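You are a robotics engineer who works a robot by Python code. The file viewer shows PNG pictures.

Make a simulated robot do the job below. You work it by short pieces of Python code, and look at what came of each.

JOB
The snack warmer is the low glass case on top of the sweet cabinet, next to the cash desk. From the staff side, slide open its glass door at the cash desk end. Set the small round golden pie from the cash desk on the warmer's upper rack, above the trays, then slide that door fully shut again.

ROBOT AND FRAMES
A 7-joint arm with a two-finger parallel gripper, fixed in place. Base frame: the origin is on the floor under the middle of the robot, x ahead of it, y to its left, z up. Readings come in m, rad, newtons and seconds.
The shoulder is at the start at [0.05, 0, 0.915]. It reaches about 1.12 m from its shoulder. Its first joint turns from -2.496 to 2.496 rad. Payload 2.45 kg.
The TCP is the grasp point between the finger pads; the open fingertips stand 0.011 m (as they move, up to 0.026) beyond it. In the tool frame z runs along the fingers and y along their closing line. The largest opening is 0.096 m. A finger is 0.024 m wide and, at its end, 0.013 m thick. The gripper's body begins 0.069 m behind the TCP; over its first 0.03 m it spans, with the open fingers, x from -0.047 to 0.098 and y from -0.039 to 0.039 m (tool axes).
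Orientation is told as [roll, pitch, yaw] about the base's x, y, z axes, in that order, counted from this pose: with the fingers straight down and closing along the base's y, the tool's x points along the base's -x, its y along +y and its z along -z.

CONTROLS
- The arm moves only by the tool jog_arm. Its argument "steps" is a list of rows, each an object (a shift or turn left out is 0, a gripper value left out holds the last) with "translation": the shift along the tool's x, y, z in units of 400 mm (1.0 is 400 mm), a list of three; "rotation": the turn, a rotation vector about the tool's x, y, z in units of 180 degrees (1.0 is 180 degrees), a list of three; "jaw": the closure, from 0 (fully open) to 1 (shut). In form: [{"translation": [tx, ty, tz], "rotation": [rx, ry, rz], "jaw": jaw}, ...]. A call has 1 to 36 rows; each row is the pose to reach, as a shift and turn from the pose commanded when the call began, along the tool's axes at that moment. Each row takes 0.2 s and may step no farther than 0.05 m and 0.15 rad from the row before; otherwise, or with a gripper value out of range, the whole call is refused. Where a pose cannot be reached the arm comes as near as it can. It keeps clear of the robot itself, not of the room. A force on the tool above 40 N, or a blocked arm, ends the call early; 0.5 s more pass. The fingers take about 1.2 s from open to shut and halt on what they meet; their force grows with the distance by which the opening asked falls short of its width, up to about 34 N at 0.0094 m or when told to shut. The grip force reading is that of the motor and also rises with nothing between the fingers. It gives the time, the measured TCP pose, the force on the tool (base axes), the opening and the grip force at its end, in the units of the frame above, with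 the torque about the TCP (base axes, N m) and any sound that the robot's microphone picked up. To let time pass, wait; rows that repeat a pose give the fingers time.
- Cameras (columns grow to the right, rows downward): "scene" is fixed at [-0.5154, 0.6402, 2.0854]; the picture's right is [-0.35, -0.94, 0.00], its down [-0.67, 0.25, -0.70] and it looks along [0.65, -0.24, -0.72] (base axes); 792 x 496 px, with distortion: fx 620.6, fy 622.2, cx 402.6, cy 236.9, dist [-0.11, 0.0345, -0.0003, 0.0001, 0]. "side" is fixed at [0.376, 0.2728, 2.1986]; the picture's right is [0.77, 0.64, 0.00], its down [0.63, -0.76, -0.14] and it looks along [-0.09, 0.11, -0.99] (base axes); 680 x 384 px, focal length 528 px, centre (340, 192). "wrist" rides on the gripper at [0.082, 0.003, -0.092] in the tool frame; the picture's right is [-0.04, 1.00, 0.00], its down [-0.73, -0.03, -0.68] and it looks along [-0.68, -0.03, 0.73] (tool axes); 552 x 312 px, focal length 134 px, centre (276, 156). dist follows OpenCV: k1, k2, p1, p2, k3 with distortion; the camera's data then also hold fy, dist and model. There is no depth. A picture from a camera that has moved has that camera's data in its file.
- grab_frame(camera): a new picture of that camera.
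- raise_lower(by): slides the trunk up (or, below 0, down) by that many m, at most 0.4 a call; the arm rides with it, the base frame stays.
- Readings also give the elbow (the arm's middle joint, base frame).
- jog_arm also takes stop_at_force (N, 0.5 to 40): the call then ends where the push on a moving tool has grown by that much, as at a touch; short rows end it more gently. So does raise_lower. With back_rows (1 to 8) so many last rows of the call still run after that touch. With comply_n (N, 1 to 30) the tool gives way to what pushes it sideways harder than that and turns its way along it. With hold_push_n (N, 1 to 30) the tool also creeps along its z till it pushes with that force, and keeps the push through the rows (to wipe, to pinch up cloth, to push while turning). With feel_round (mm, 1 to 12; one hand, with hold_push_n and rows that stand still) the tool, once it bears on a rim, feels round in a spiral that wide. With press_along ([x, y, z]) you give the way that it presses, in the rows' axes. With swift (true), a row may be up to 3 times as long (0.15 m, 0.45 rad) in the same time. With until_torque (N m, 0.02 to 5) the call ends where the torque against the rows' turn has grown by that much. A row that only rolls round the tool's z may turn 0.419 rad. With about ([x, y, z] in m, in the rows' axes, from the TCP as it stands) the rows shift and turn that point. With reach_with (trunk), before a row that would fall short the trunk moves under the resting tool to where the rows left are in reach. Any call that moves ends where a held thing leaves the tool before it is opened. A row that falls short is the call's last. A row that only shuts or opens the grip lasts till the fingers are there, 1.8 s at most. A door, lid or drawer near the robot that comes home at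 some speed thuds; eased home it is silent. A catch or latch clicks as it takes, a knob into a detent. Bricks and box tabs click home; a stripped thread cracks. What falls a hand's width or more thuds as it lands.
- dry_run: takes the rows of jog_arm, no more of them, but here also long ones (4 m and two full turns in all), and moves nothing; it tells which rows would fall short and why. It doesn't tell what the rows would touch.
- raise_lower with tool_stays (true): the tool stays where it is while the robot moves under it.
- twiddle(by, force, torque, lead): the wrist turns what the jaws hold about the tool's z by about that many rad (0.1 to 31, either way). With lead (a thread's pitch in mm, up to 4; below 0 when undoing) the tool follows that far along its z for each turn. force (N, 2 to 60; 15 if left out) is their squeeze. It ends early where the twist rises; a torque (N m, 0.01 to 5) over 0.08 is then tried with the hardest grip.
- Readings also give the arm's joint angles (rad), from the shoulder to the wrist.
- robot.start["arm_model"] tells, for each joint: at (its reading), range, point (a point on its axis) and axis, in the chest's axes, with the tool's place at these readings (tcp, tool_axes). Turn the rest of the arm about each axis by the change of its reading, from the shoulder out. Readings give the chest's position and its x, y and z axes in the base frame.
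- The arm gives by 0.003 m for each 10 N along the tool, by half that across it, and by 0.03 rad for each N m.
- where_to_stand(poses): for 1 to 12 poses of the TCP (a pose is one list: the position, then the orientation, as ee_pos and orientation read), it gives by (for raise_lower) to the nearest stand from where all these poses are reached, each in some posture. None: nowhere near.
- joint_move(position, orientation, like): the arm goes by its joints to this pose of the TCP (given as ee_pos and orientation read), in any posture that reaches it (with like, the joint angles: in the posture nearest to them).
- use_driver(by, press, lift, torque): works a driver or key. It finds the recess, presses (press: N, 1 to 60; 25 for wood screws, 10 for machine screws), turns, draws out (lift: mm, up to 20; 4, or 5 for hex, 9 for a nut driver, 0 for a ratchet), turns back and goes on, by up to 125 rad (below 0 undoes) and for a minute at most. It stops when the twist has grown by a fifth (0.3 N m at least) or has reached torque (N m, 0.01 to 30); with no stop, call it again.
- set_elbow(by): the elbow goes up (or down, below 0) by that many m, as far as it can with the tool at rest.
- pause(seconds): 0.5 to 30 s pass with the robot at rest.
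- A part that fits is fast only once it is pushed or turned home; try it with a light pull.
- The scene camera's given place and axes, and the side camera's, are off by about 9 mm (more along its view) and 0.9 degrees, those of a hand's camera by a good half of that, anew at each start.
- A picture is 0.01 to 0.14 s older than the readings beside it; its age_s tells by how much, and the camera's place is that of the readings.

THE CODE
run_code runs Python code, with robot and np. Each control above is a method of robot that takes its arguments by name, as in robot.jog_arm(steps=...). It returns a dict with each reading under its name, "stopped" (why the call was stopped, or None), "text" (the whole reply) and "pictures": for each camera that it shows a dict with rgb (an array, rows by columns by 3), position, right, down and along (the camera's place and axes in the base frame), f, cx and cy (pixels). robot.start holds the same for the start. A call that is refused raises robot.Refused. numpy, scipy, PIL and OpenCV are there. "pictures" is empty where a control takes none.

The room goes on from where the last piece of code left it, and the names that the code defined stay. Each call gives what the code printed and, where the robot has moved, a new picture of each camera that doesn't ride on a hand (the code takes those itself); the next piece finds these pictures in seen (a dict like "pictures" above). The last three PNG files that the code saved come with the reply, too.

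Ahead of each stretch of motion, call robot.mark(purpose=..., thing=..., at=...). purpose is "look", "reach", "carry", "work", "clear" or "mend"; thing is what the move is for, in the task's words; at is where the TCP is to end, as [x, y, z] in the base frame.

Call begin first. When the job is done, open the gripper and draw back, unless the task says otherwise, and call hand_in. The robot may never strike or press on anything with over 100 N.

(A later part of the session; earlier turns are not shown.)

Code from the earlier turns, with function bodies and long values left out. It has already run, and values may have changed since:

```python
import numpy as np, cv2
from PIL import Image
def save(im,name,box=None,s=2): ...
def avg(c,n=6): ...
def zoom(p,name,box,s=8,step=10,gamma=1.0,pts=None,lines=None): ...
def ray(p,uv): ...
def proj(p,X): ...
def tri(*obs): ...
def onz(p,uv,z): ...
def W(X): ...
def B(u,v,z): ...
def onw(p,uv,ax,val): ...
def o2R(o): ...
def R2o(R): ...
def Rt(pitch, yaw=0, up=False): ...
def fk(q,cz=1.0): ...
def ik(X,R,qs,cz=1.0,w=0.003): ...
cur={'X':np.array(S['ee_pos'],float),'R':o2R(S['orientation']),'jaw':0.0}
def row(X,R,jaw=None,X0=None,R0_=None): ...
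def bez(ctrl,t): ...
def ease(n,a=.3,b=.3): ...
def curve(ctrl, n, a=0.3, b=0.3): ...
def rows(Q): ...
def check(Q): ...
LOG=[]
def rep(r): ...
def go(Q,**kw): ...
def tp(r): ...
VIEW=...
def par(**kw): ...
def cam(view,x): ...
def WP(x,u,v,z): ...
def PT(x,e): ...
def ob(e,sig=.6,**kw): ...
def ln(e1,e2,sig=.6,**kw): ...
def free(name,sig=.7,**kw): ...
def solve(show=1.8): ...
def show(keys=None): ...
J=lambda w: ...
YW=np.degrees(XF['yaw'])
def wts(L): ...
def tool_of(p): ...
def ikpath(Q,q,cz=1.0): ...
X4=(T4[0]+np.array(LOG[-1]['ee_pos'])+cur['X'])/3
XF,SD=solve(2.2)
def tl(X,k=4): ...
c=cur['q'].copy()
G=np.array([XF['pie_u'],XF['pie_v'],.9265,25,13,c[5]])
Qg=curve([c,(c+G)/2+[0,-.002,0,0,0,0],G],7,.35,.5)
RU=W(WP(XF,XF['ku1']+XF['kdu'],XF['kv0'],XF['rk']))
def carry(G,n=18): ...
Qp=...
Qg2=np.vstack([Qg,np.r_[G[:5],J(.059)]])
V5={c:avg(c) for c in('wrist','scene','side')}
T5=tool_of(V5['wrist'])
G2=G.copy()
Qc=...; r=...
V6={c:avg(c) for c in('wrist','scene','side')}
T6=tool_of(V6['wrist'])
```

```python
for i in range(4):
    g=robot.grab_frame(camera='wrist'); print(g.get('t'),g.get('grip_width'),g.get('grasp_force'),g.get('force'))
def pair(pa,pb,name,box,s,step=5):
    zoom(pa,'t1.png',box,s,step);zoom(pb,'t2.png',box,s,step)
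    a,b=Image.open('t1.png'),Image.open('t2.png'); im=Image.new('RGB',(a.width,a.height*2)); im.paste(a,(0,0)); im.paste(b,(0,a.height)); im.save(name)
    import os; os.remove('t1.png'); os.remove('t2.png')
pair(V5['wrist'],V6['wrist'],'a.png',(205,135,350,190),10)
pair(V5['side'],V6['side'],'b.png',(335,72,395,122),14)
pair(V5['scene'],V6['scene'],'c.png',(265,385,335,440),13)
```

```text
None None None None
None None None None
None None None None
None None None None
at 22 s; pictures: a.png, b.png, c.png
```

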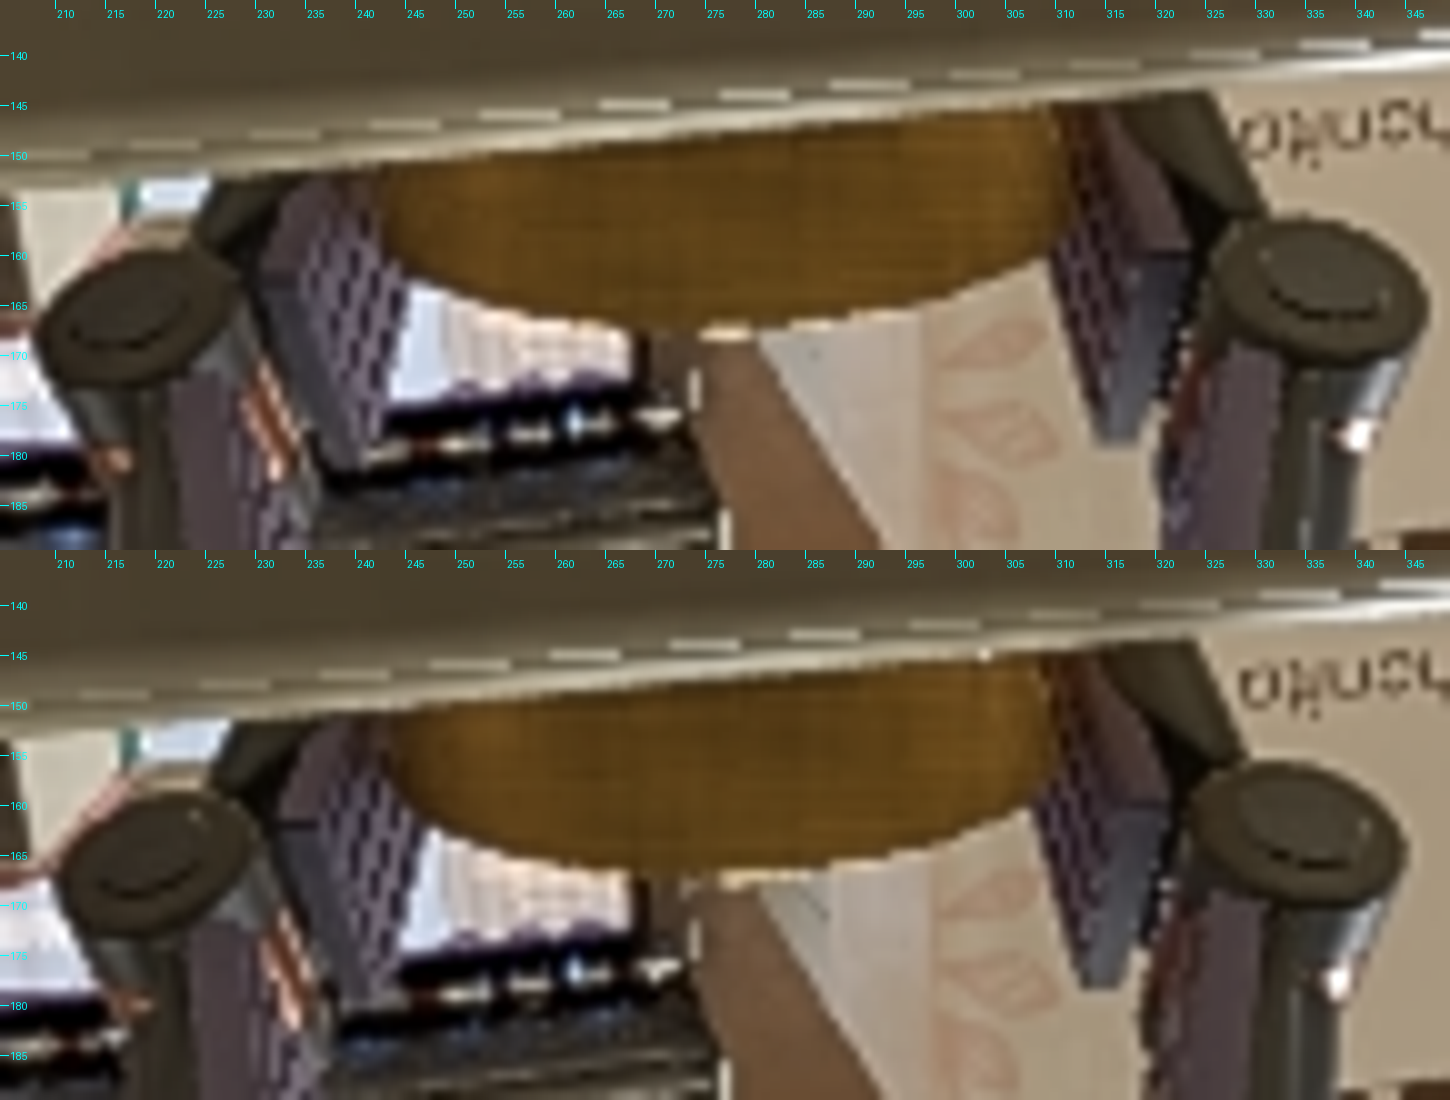

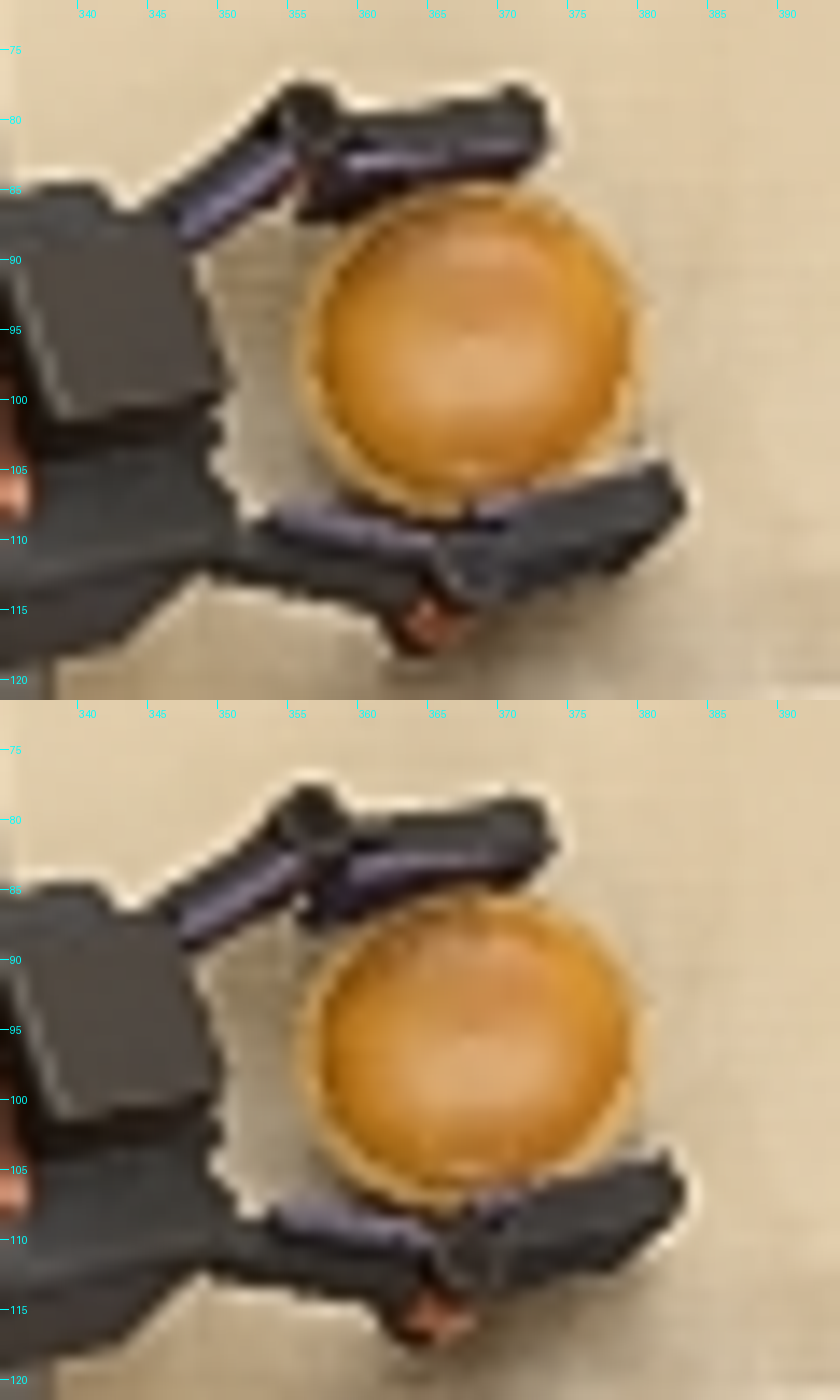

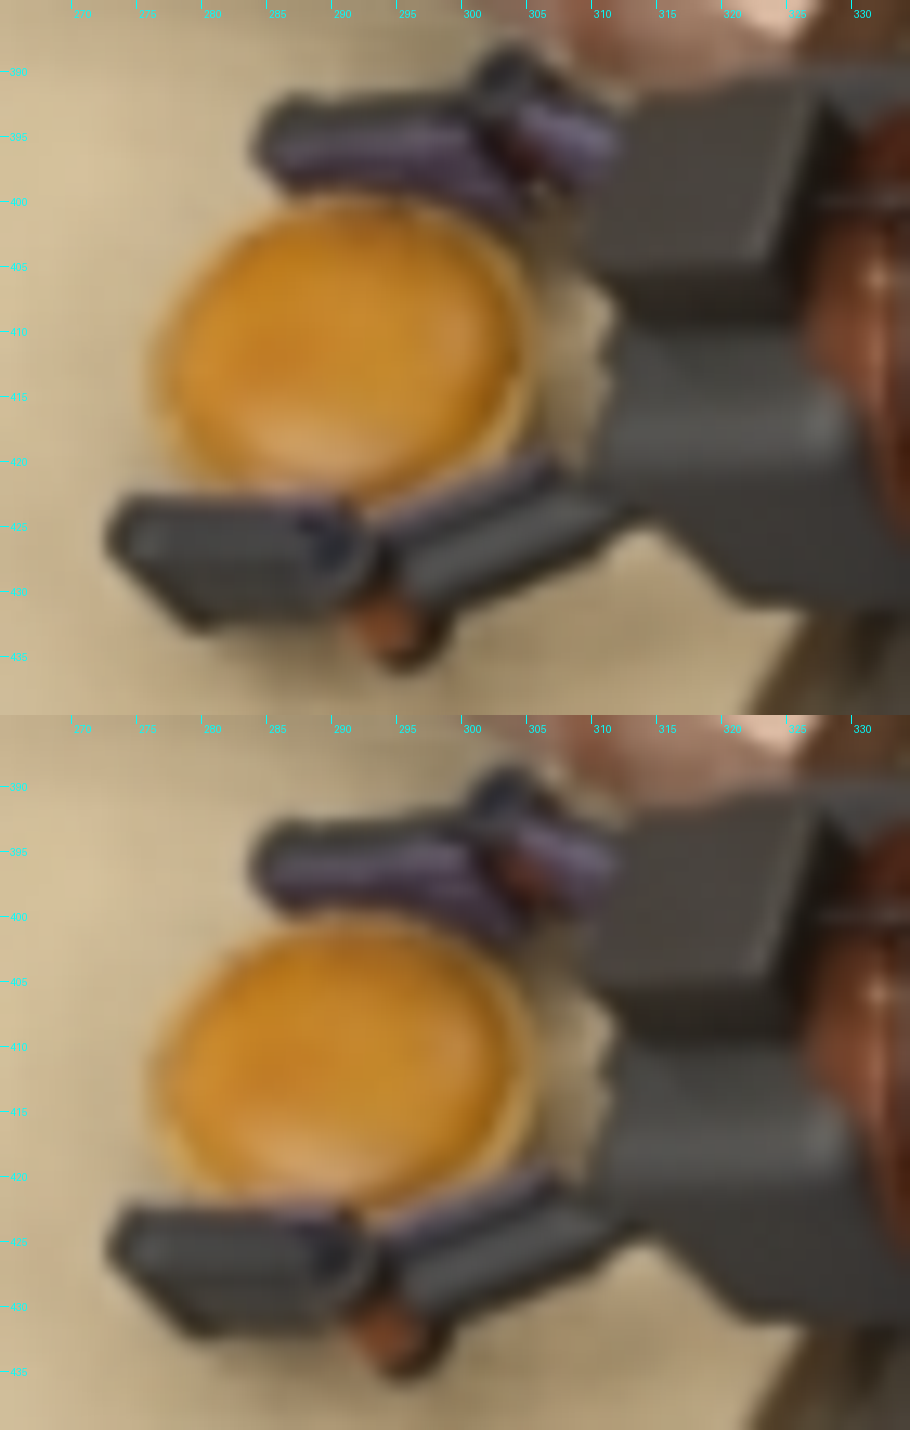

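```python
j=G2[5]
Ql=curve([G2,[-.2534,.053,.96,25,13.5,j],[-.249,.048,.985,25,15,j]],5,.5,.35); Ql[:,5]=j
robot.mark(purpose='carry',thing="small round golden pie to the warmer's upper rack",at=B(*Ql[-1,:3]).tolist())
r=go(Ql)
V7={c:avg(c) for c in('wrist','scene','side')}; T7=tool_of(V7['wrist']); print(W(T7[0]).round(4).tolist())
zoom(V7['wrist'],'a.png',(200,95,355,195),10,step=5,gamma=.8)
zoom(V7['scene'],'c.png',(245,350,365,450),9,gamma=.9)
```

```text
t 23.8 stopped None | W [-0.2492, 0.051, 0.9859] pitch 25.1 yaw 15.0 roll 0.0 F [-0.565  0.143 -1.   ] M [0.05, 0.01, -0.02] w 0.0566 gf 1.0
 q [-1.674, 0.171, 0.232, 0.559, -2.543, 0.337, 2.559] elbow [-0.077 -0.213  1.291] chest [-0.0002, 0.0, 0.9999] []
[-0.248, 0.0512, 0.9836]
at 24 s; pictures: scene, side, a.png, c.png
```

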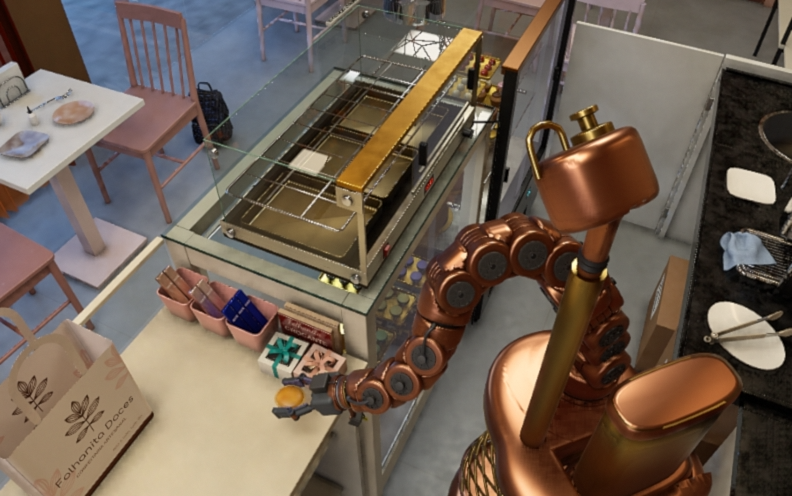

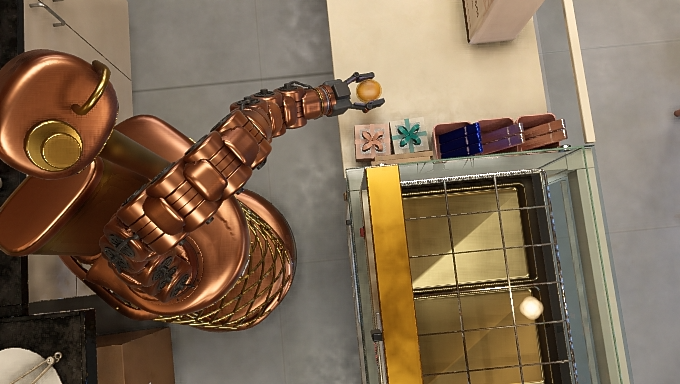

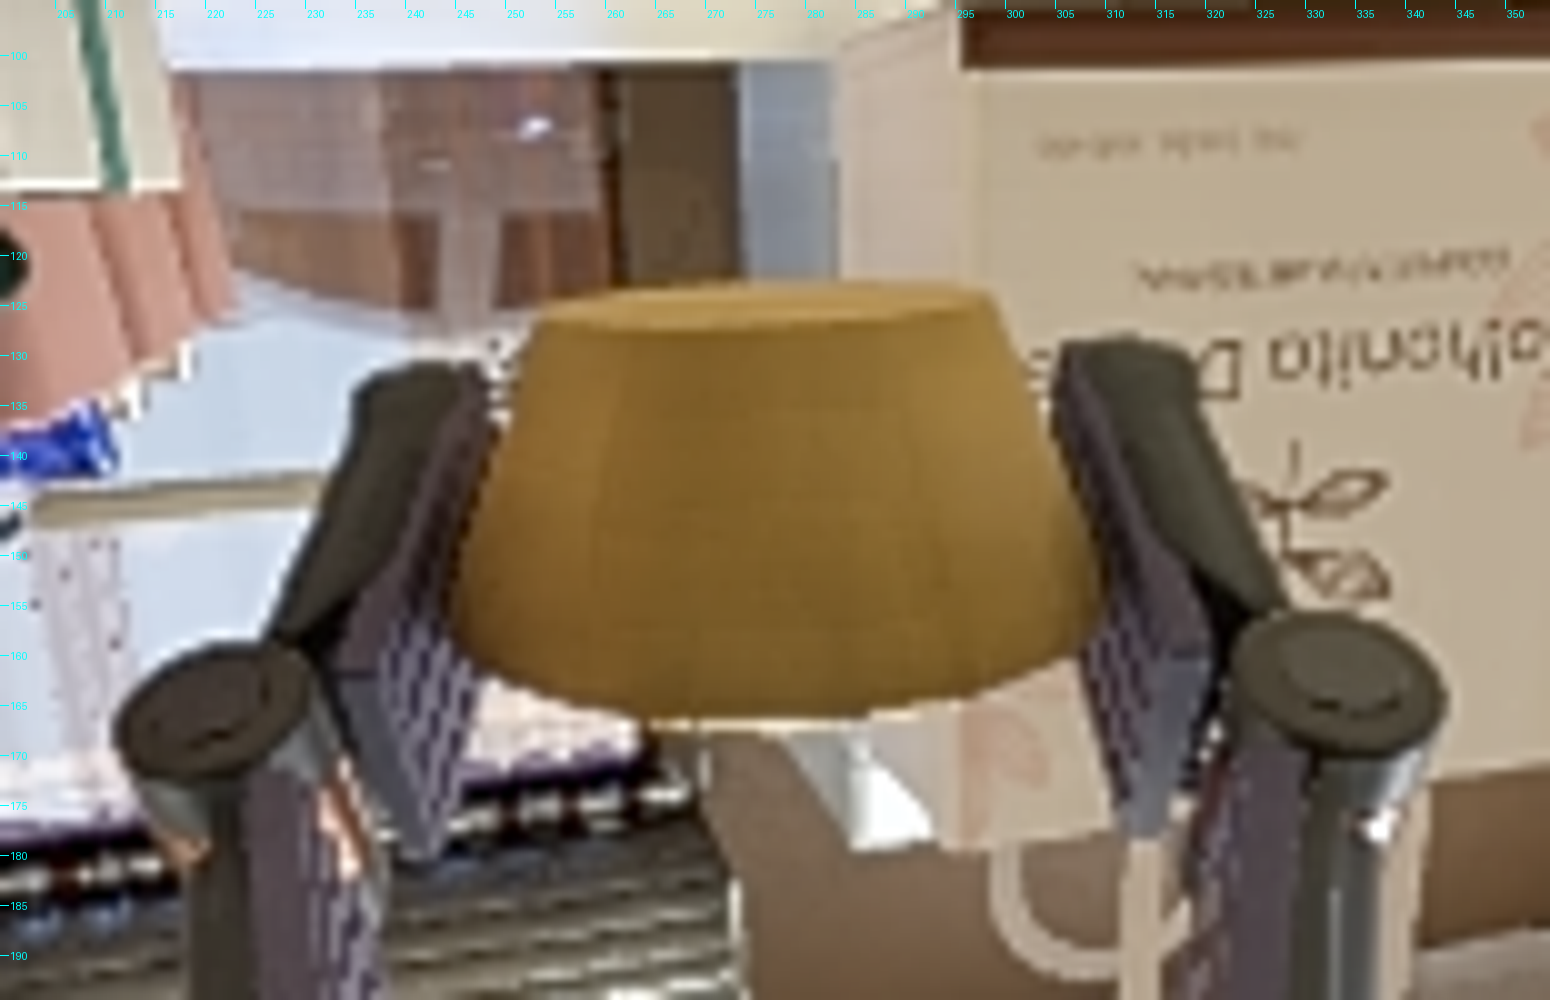

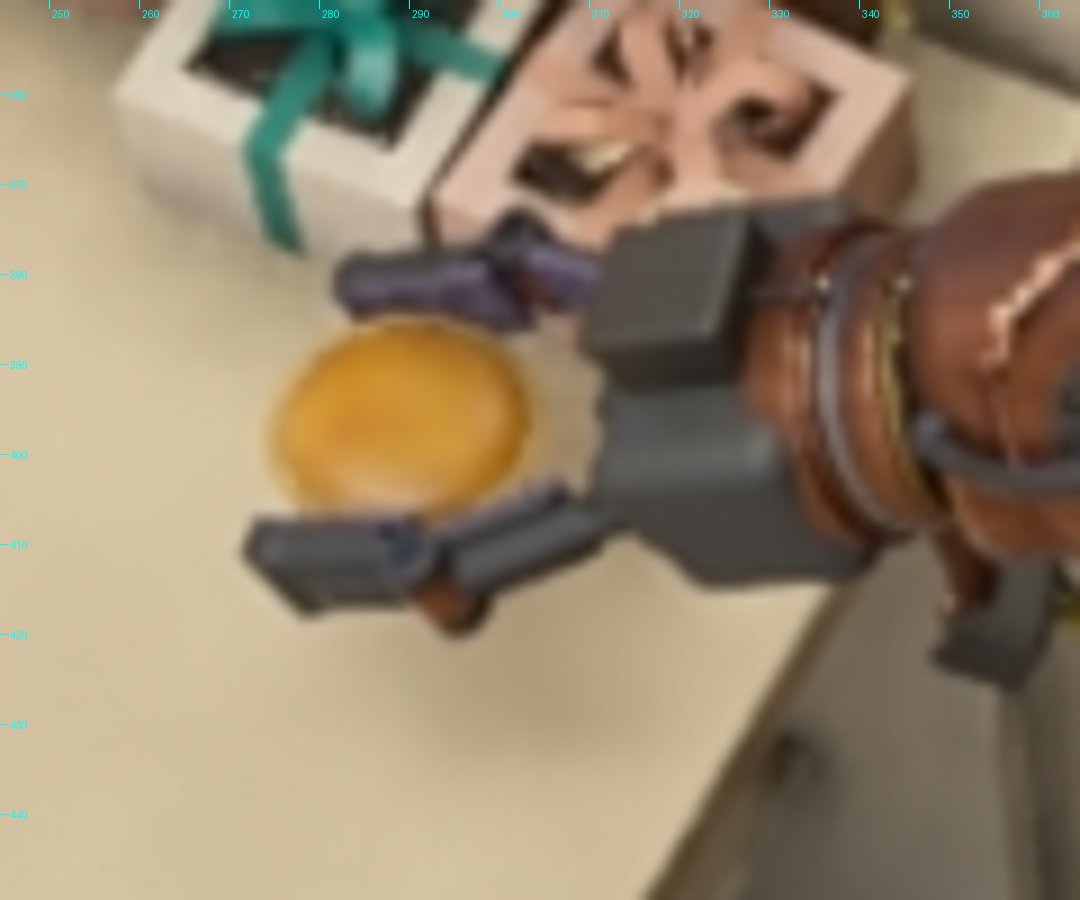

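```python
r=robot.pause(seconds=1.5); rep(r)
V8={c:avg(c) for c in('wrist','side')}
def edge(p,cols,r0,r1):
    g=p['rgb'][r0:r1,cols[0]:cols[1]].astype(float).mean(1); d=np.abs(np.diff(g,axis=0)).sum(1); k=d.argmax(); w=d[max(k-1,0):k+2]; return r0+.5+(w*np.arange(max(k-1,0),max(k-1,0)+len(w))).sum()/w.sum()
for n,v in(('V5',V5),('V6',V6),('V7',V7),('V8',V8)): print(n,edge(v['wrist'],(270,280),160,175),edge(v['wrist'],(274,282),118,126))
pair(V7['wrist'],V8['wrist'],'a.png',(205,115,350,185),10)
zoom(V8['side'],'b.png',(335,65,395,120),14,step=5)
```

```text
t 25.3 stopped None | W [-0.2491, 0.051, 0.9855] pitch 25.1 yaw 15.0 roll 0.0 F [-0.354 -0.211  0.2  ] M [0.01, 0.0, 0.02] w 0.0566 gf 1.3
 q [-1.674, 0.171, 0.232, 0.559, -2.545, 0.339, 2.56] elbow [-0.077 -0.213  1.291] chest [-0.0001, 0.0, 0.9999] []
V5 168.09918557300756 119.70603015075376
V6 166.49260426770127 119.67977528089888
V7 166.8152090814317 122.56759098786829
V8 166.81742856437234 122.5770247309798
at 25 s; pictures: scene, side, a.png, b.png
```

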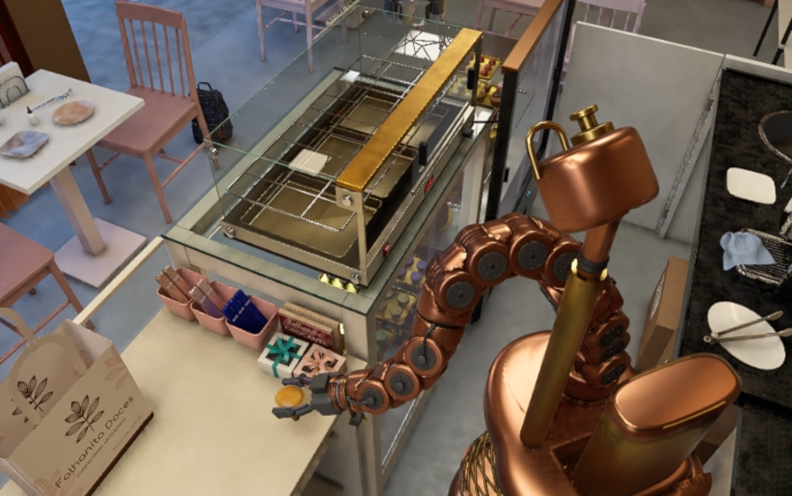

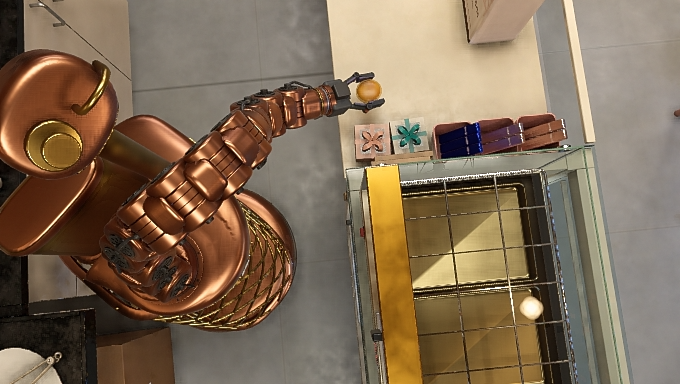

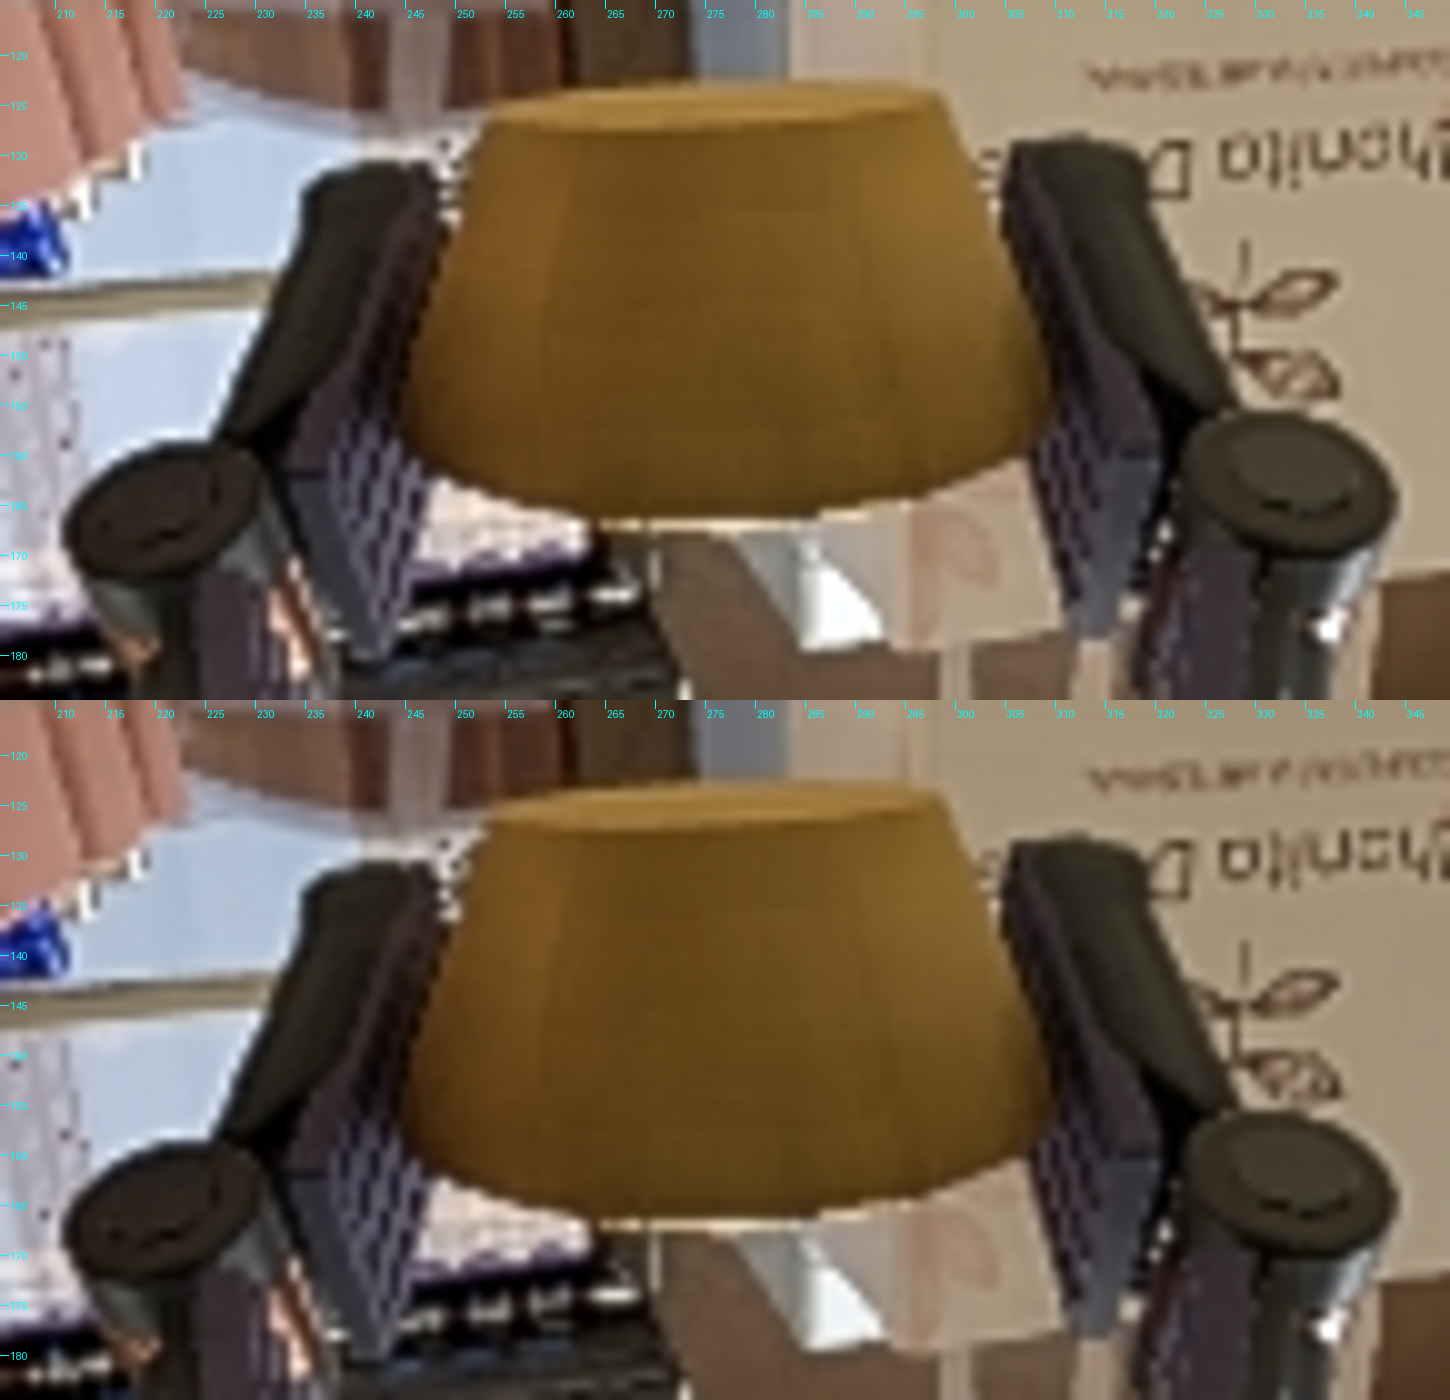

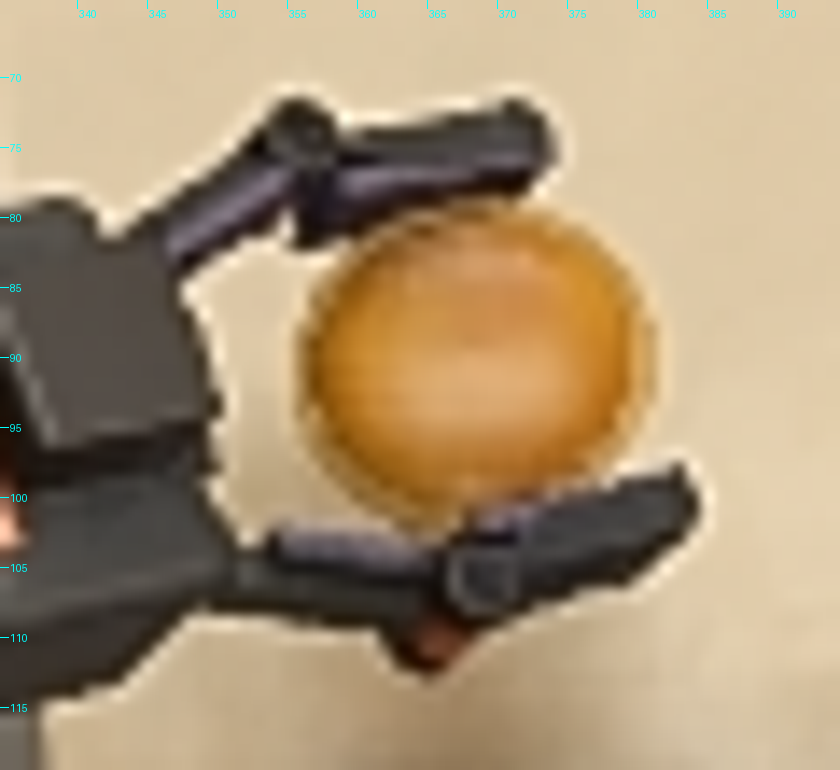

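```python
c=cur['q'].copy(); c[1]+=.002; cur['X']=B(*c[:3])
Qc=curve([c,[-.24,.04,1.12,25,18,j],[-.15,-.06,1.30,25,25,j],[-.05,-.13,1.29,25,15,j],[.15,-.12,1.27,25,0,j],[RU[0],-.02,1.258,25,YW,j]],30,.22,.28); Qc[:,5]=j
check(Qc); d=robot.dry_run(steps=rows(Qc)); print(d['text']); print(Qc[::3,:5])
if 'every row' in d['text']:
    robot.mark(purpose='carry',thing="small round golden pie to the warmer's upper rack",at=B(*Qc[-1,:3]).tolist())
    r=go(Qc)
    V9={c:avg(c) for c in('wrist','scene','side')}; T9=tool_of(V9['wrist']); print(W(T9[0]).round(4).tolist())
    zoom(V9['wrist'],'a.png',(150,40,400,240),6,step=10,gamma=.8)
    zoom(V9['side'],'b.png',(300,200,480,310),8,gamma=.9)
    zoom(V9['scene'],'c.png',(320,130,480,250),9,gamma=.9)
```

```text
max step 0.025986316328379014 0.031846208730082634
every row is in reach
[[-0.249  0.05   0.988 25.    15.069]
 [-0.243  0.043  1.03  25.    16.083]
 [-0.223  0.023  1.098 25.    17.7  ]
 [-0.19  -0.006  1.162 25.    18.659]
 [-0.143 -0.039  1.215 25.    18.242]
 [-0.083 -0.07   1.252 25.    15.94 ]
 [-0.012 -0.09   1.27  25.    11.791]
 [ 0.064 -0.091  1.273 25.     6.512]
 [ 0.128 -0.067  1.266 25.     1.659]
 [ 0.152 -0.029  1.259 25.    -0.187]]
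t 31.7 stopped None | W [0.1534, -0.0191, 1.2583] pitch 25.3 yaw -0.1 roll -0.0 F [-0.353  0.072 -1.8  ] M [-0.05, -0.01, 0.0] w 0.0559 gf 1.4
 q [-0.616, -0.131, 0.04, 0.595, -1.962, -0.035, 1.836] elbow [ 0.131 -0.459  1.461] chest [-0.0002, -0.0002, 1.0003] []
[0.1544, -0.0196, 1.2576]
at 32 s; pictures: scene, side, a.png, b.png, c.png
```

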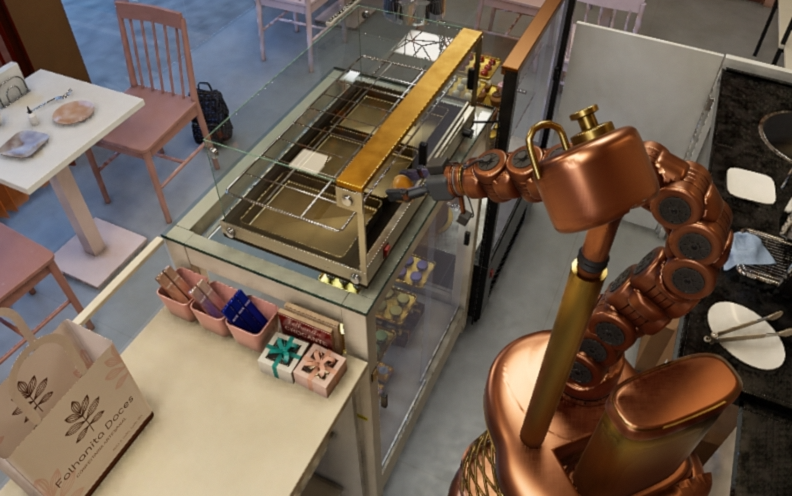

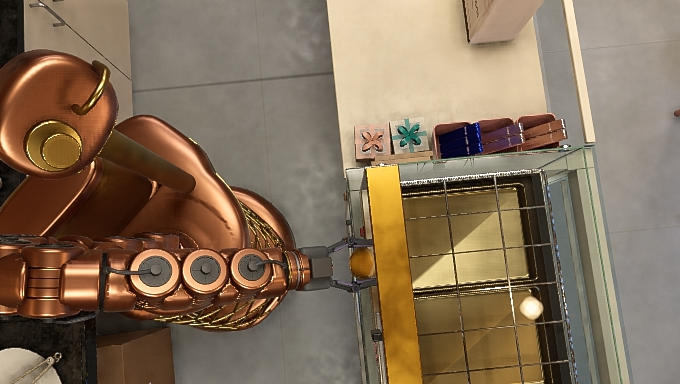

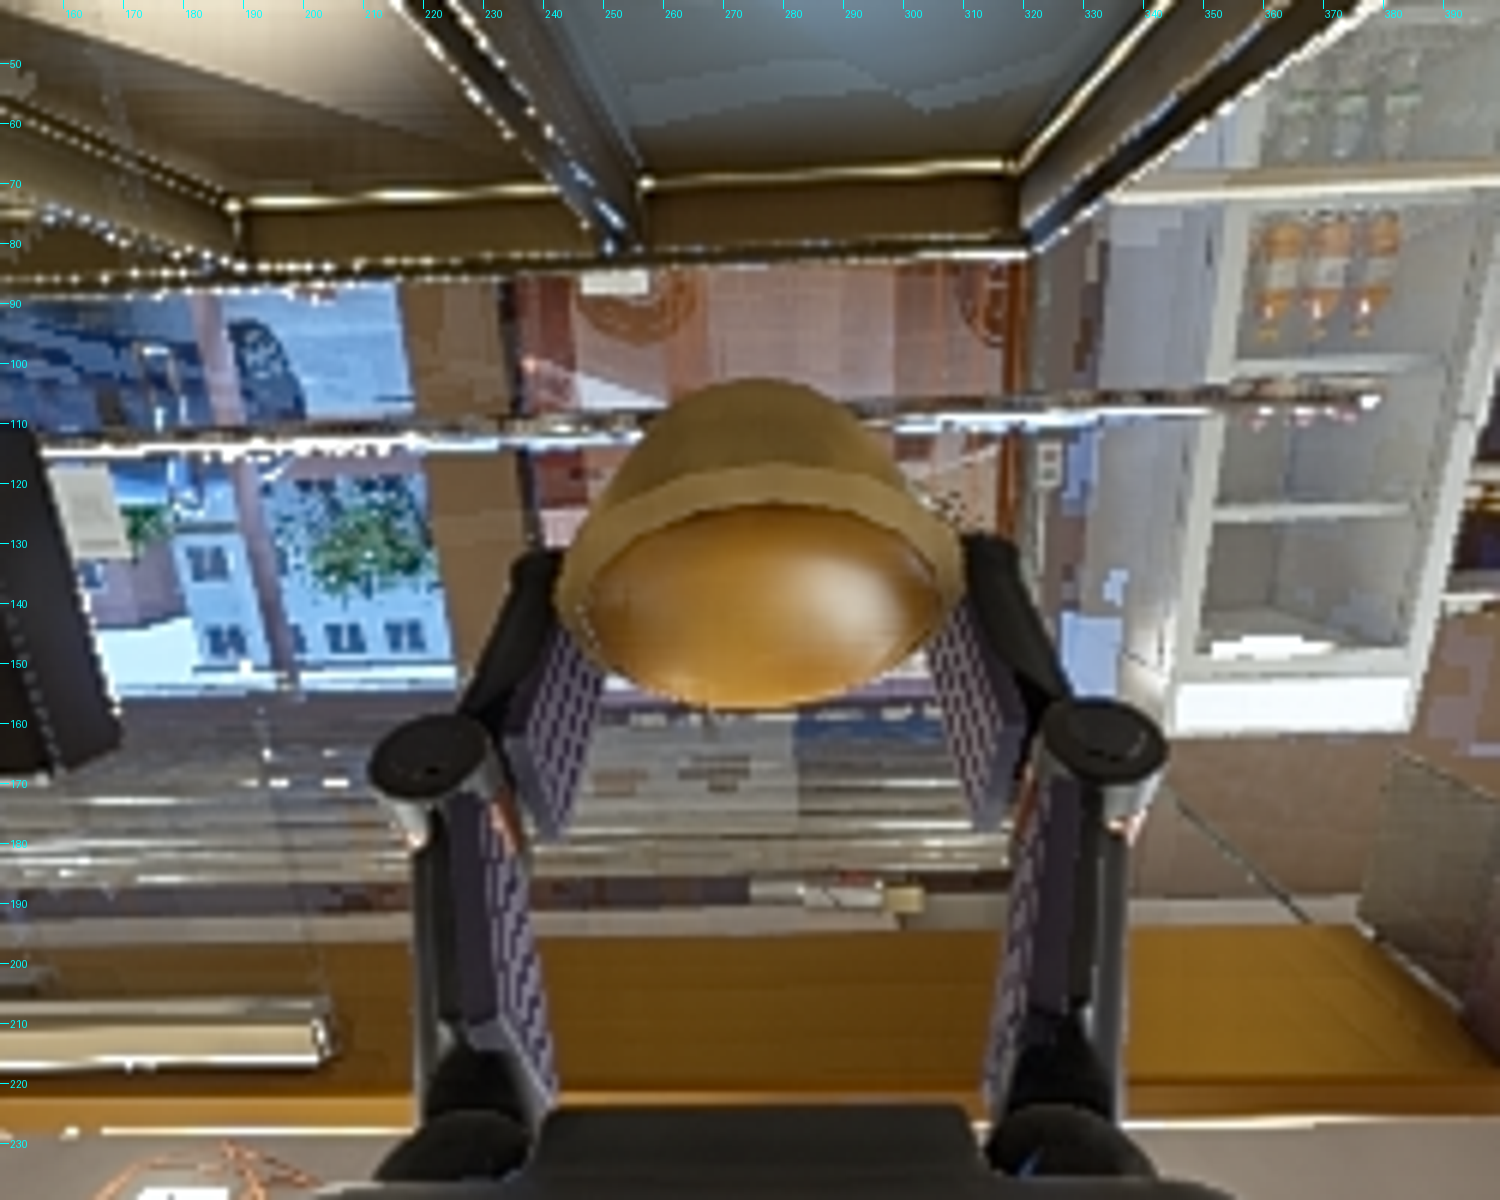

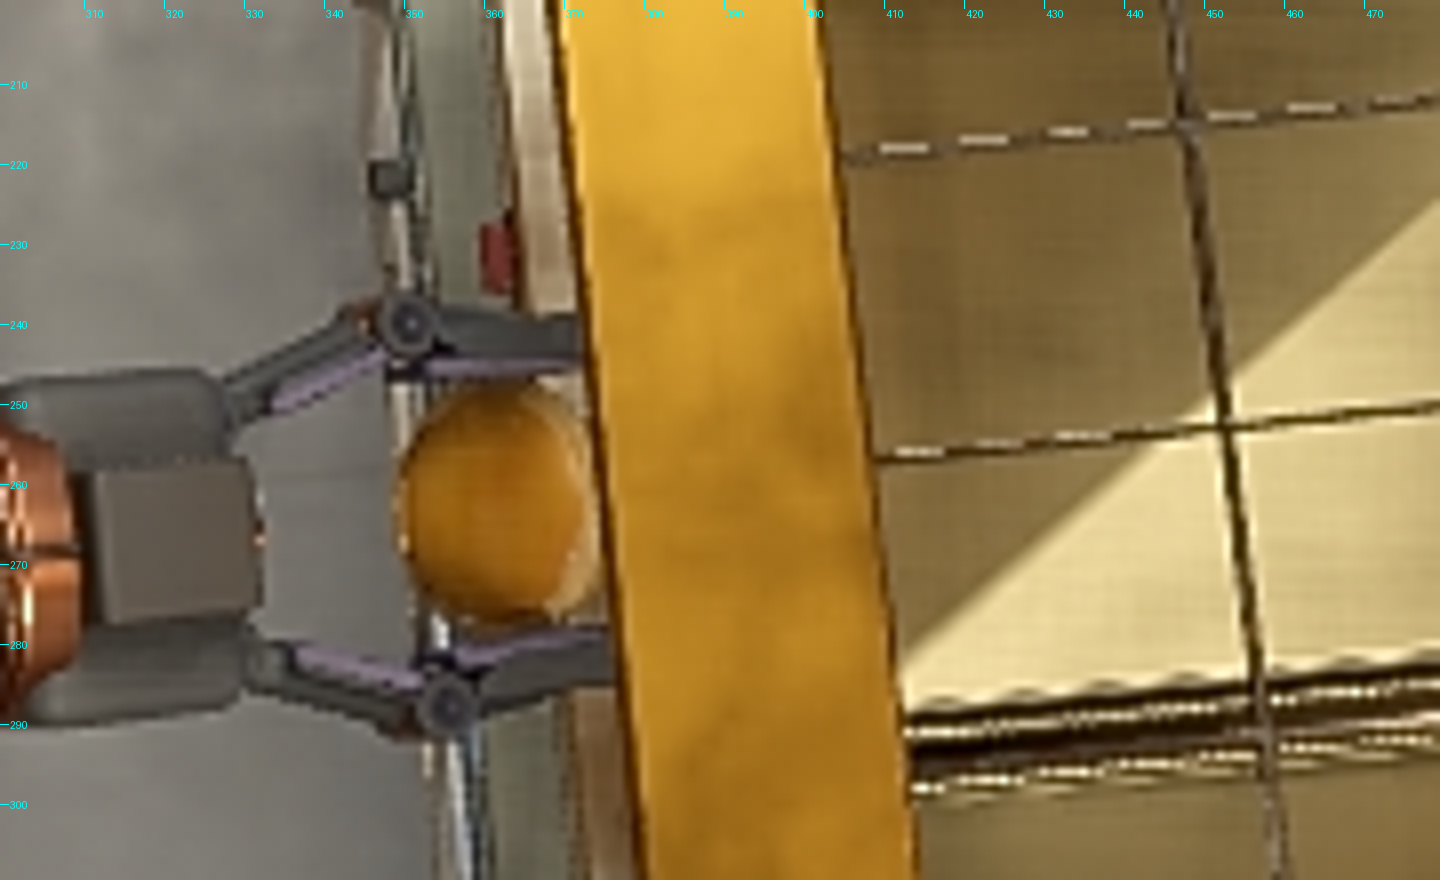

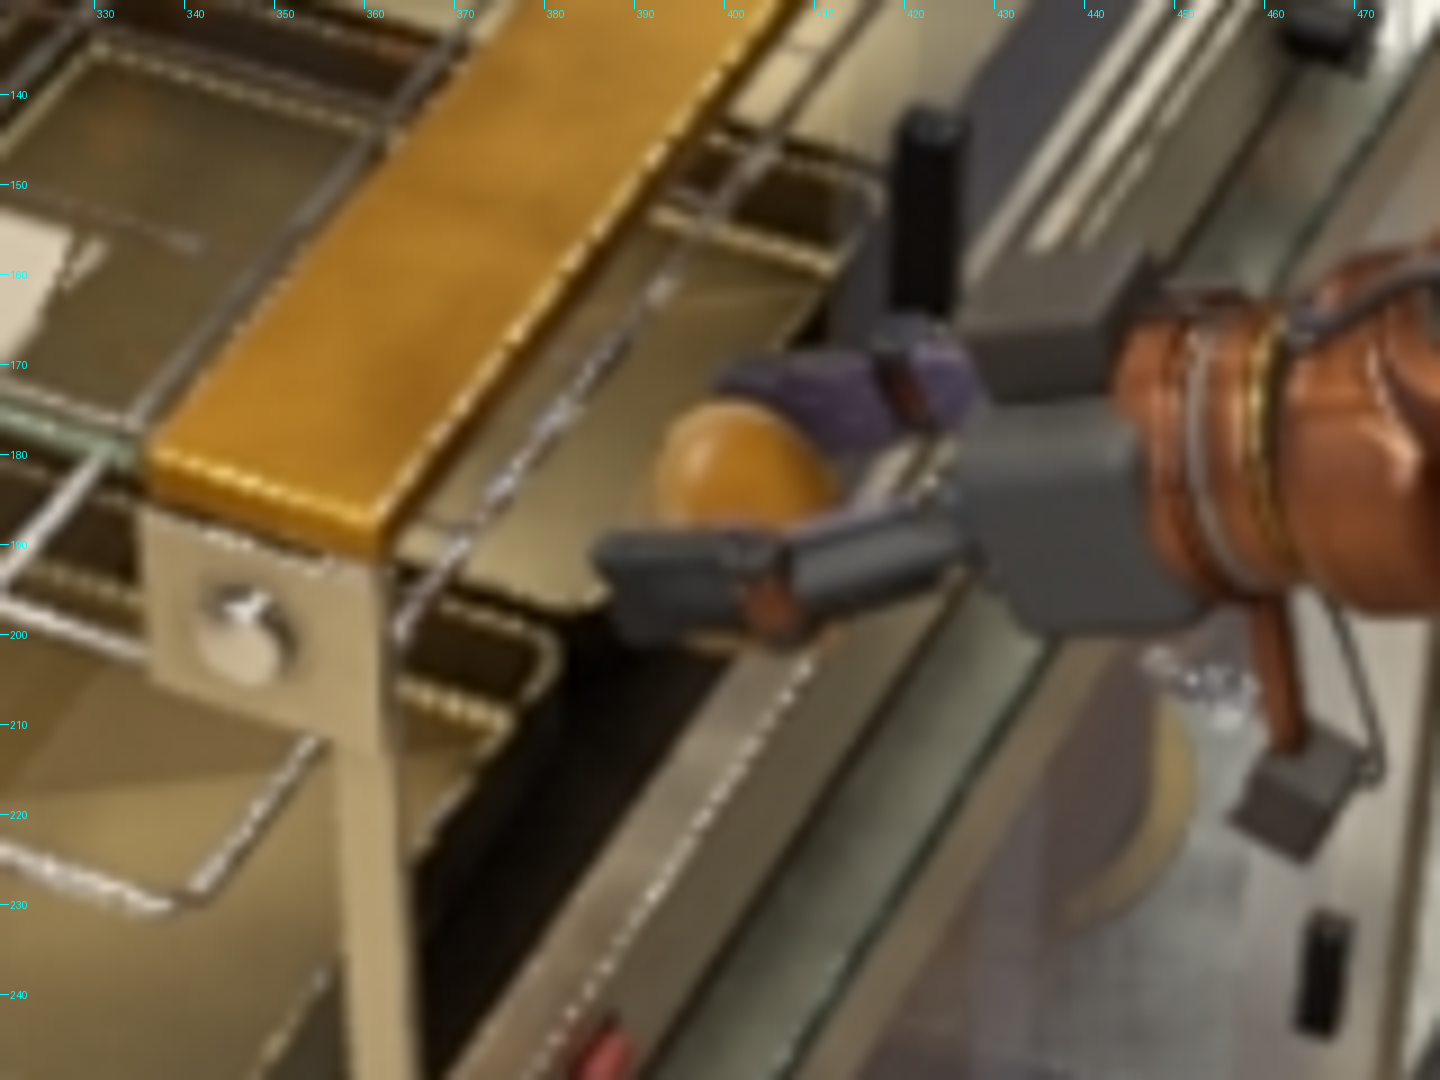

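```python
X9=(T9[0]+np.array(LOG[-1]['ee_pos'])+cur['X'])/3
def camx(kind,p,X=None,T=None):
    p=dict(p)
    if kind=='wrist' and X is not None: p['position']=p['position']+X-T[0]
    VIEW['tmp']=(kind,p,None); c_=cam('tmp',XF); del VIEW['tmp']; return c_
cw=camx('wrist',V9['wrist'],X9,T9); cs=camx('side',V9['side']); cc=camx('scene',V9['scene'])
zoom(V9['wrist'],'a.png',(225,92,330,185),14,step=5,gamma=.7)
zoom(V9['side'],'b.png',(335,232,390,295),18,step=5,gamma=.7)
zoom(V9['scene'],'c.png',(378,160,435,210),20,step=5,gamma=.7)
```

```text
at 32 s; pictures: a.png, b.png, c.png
```

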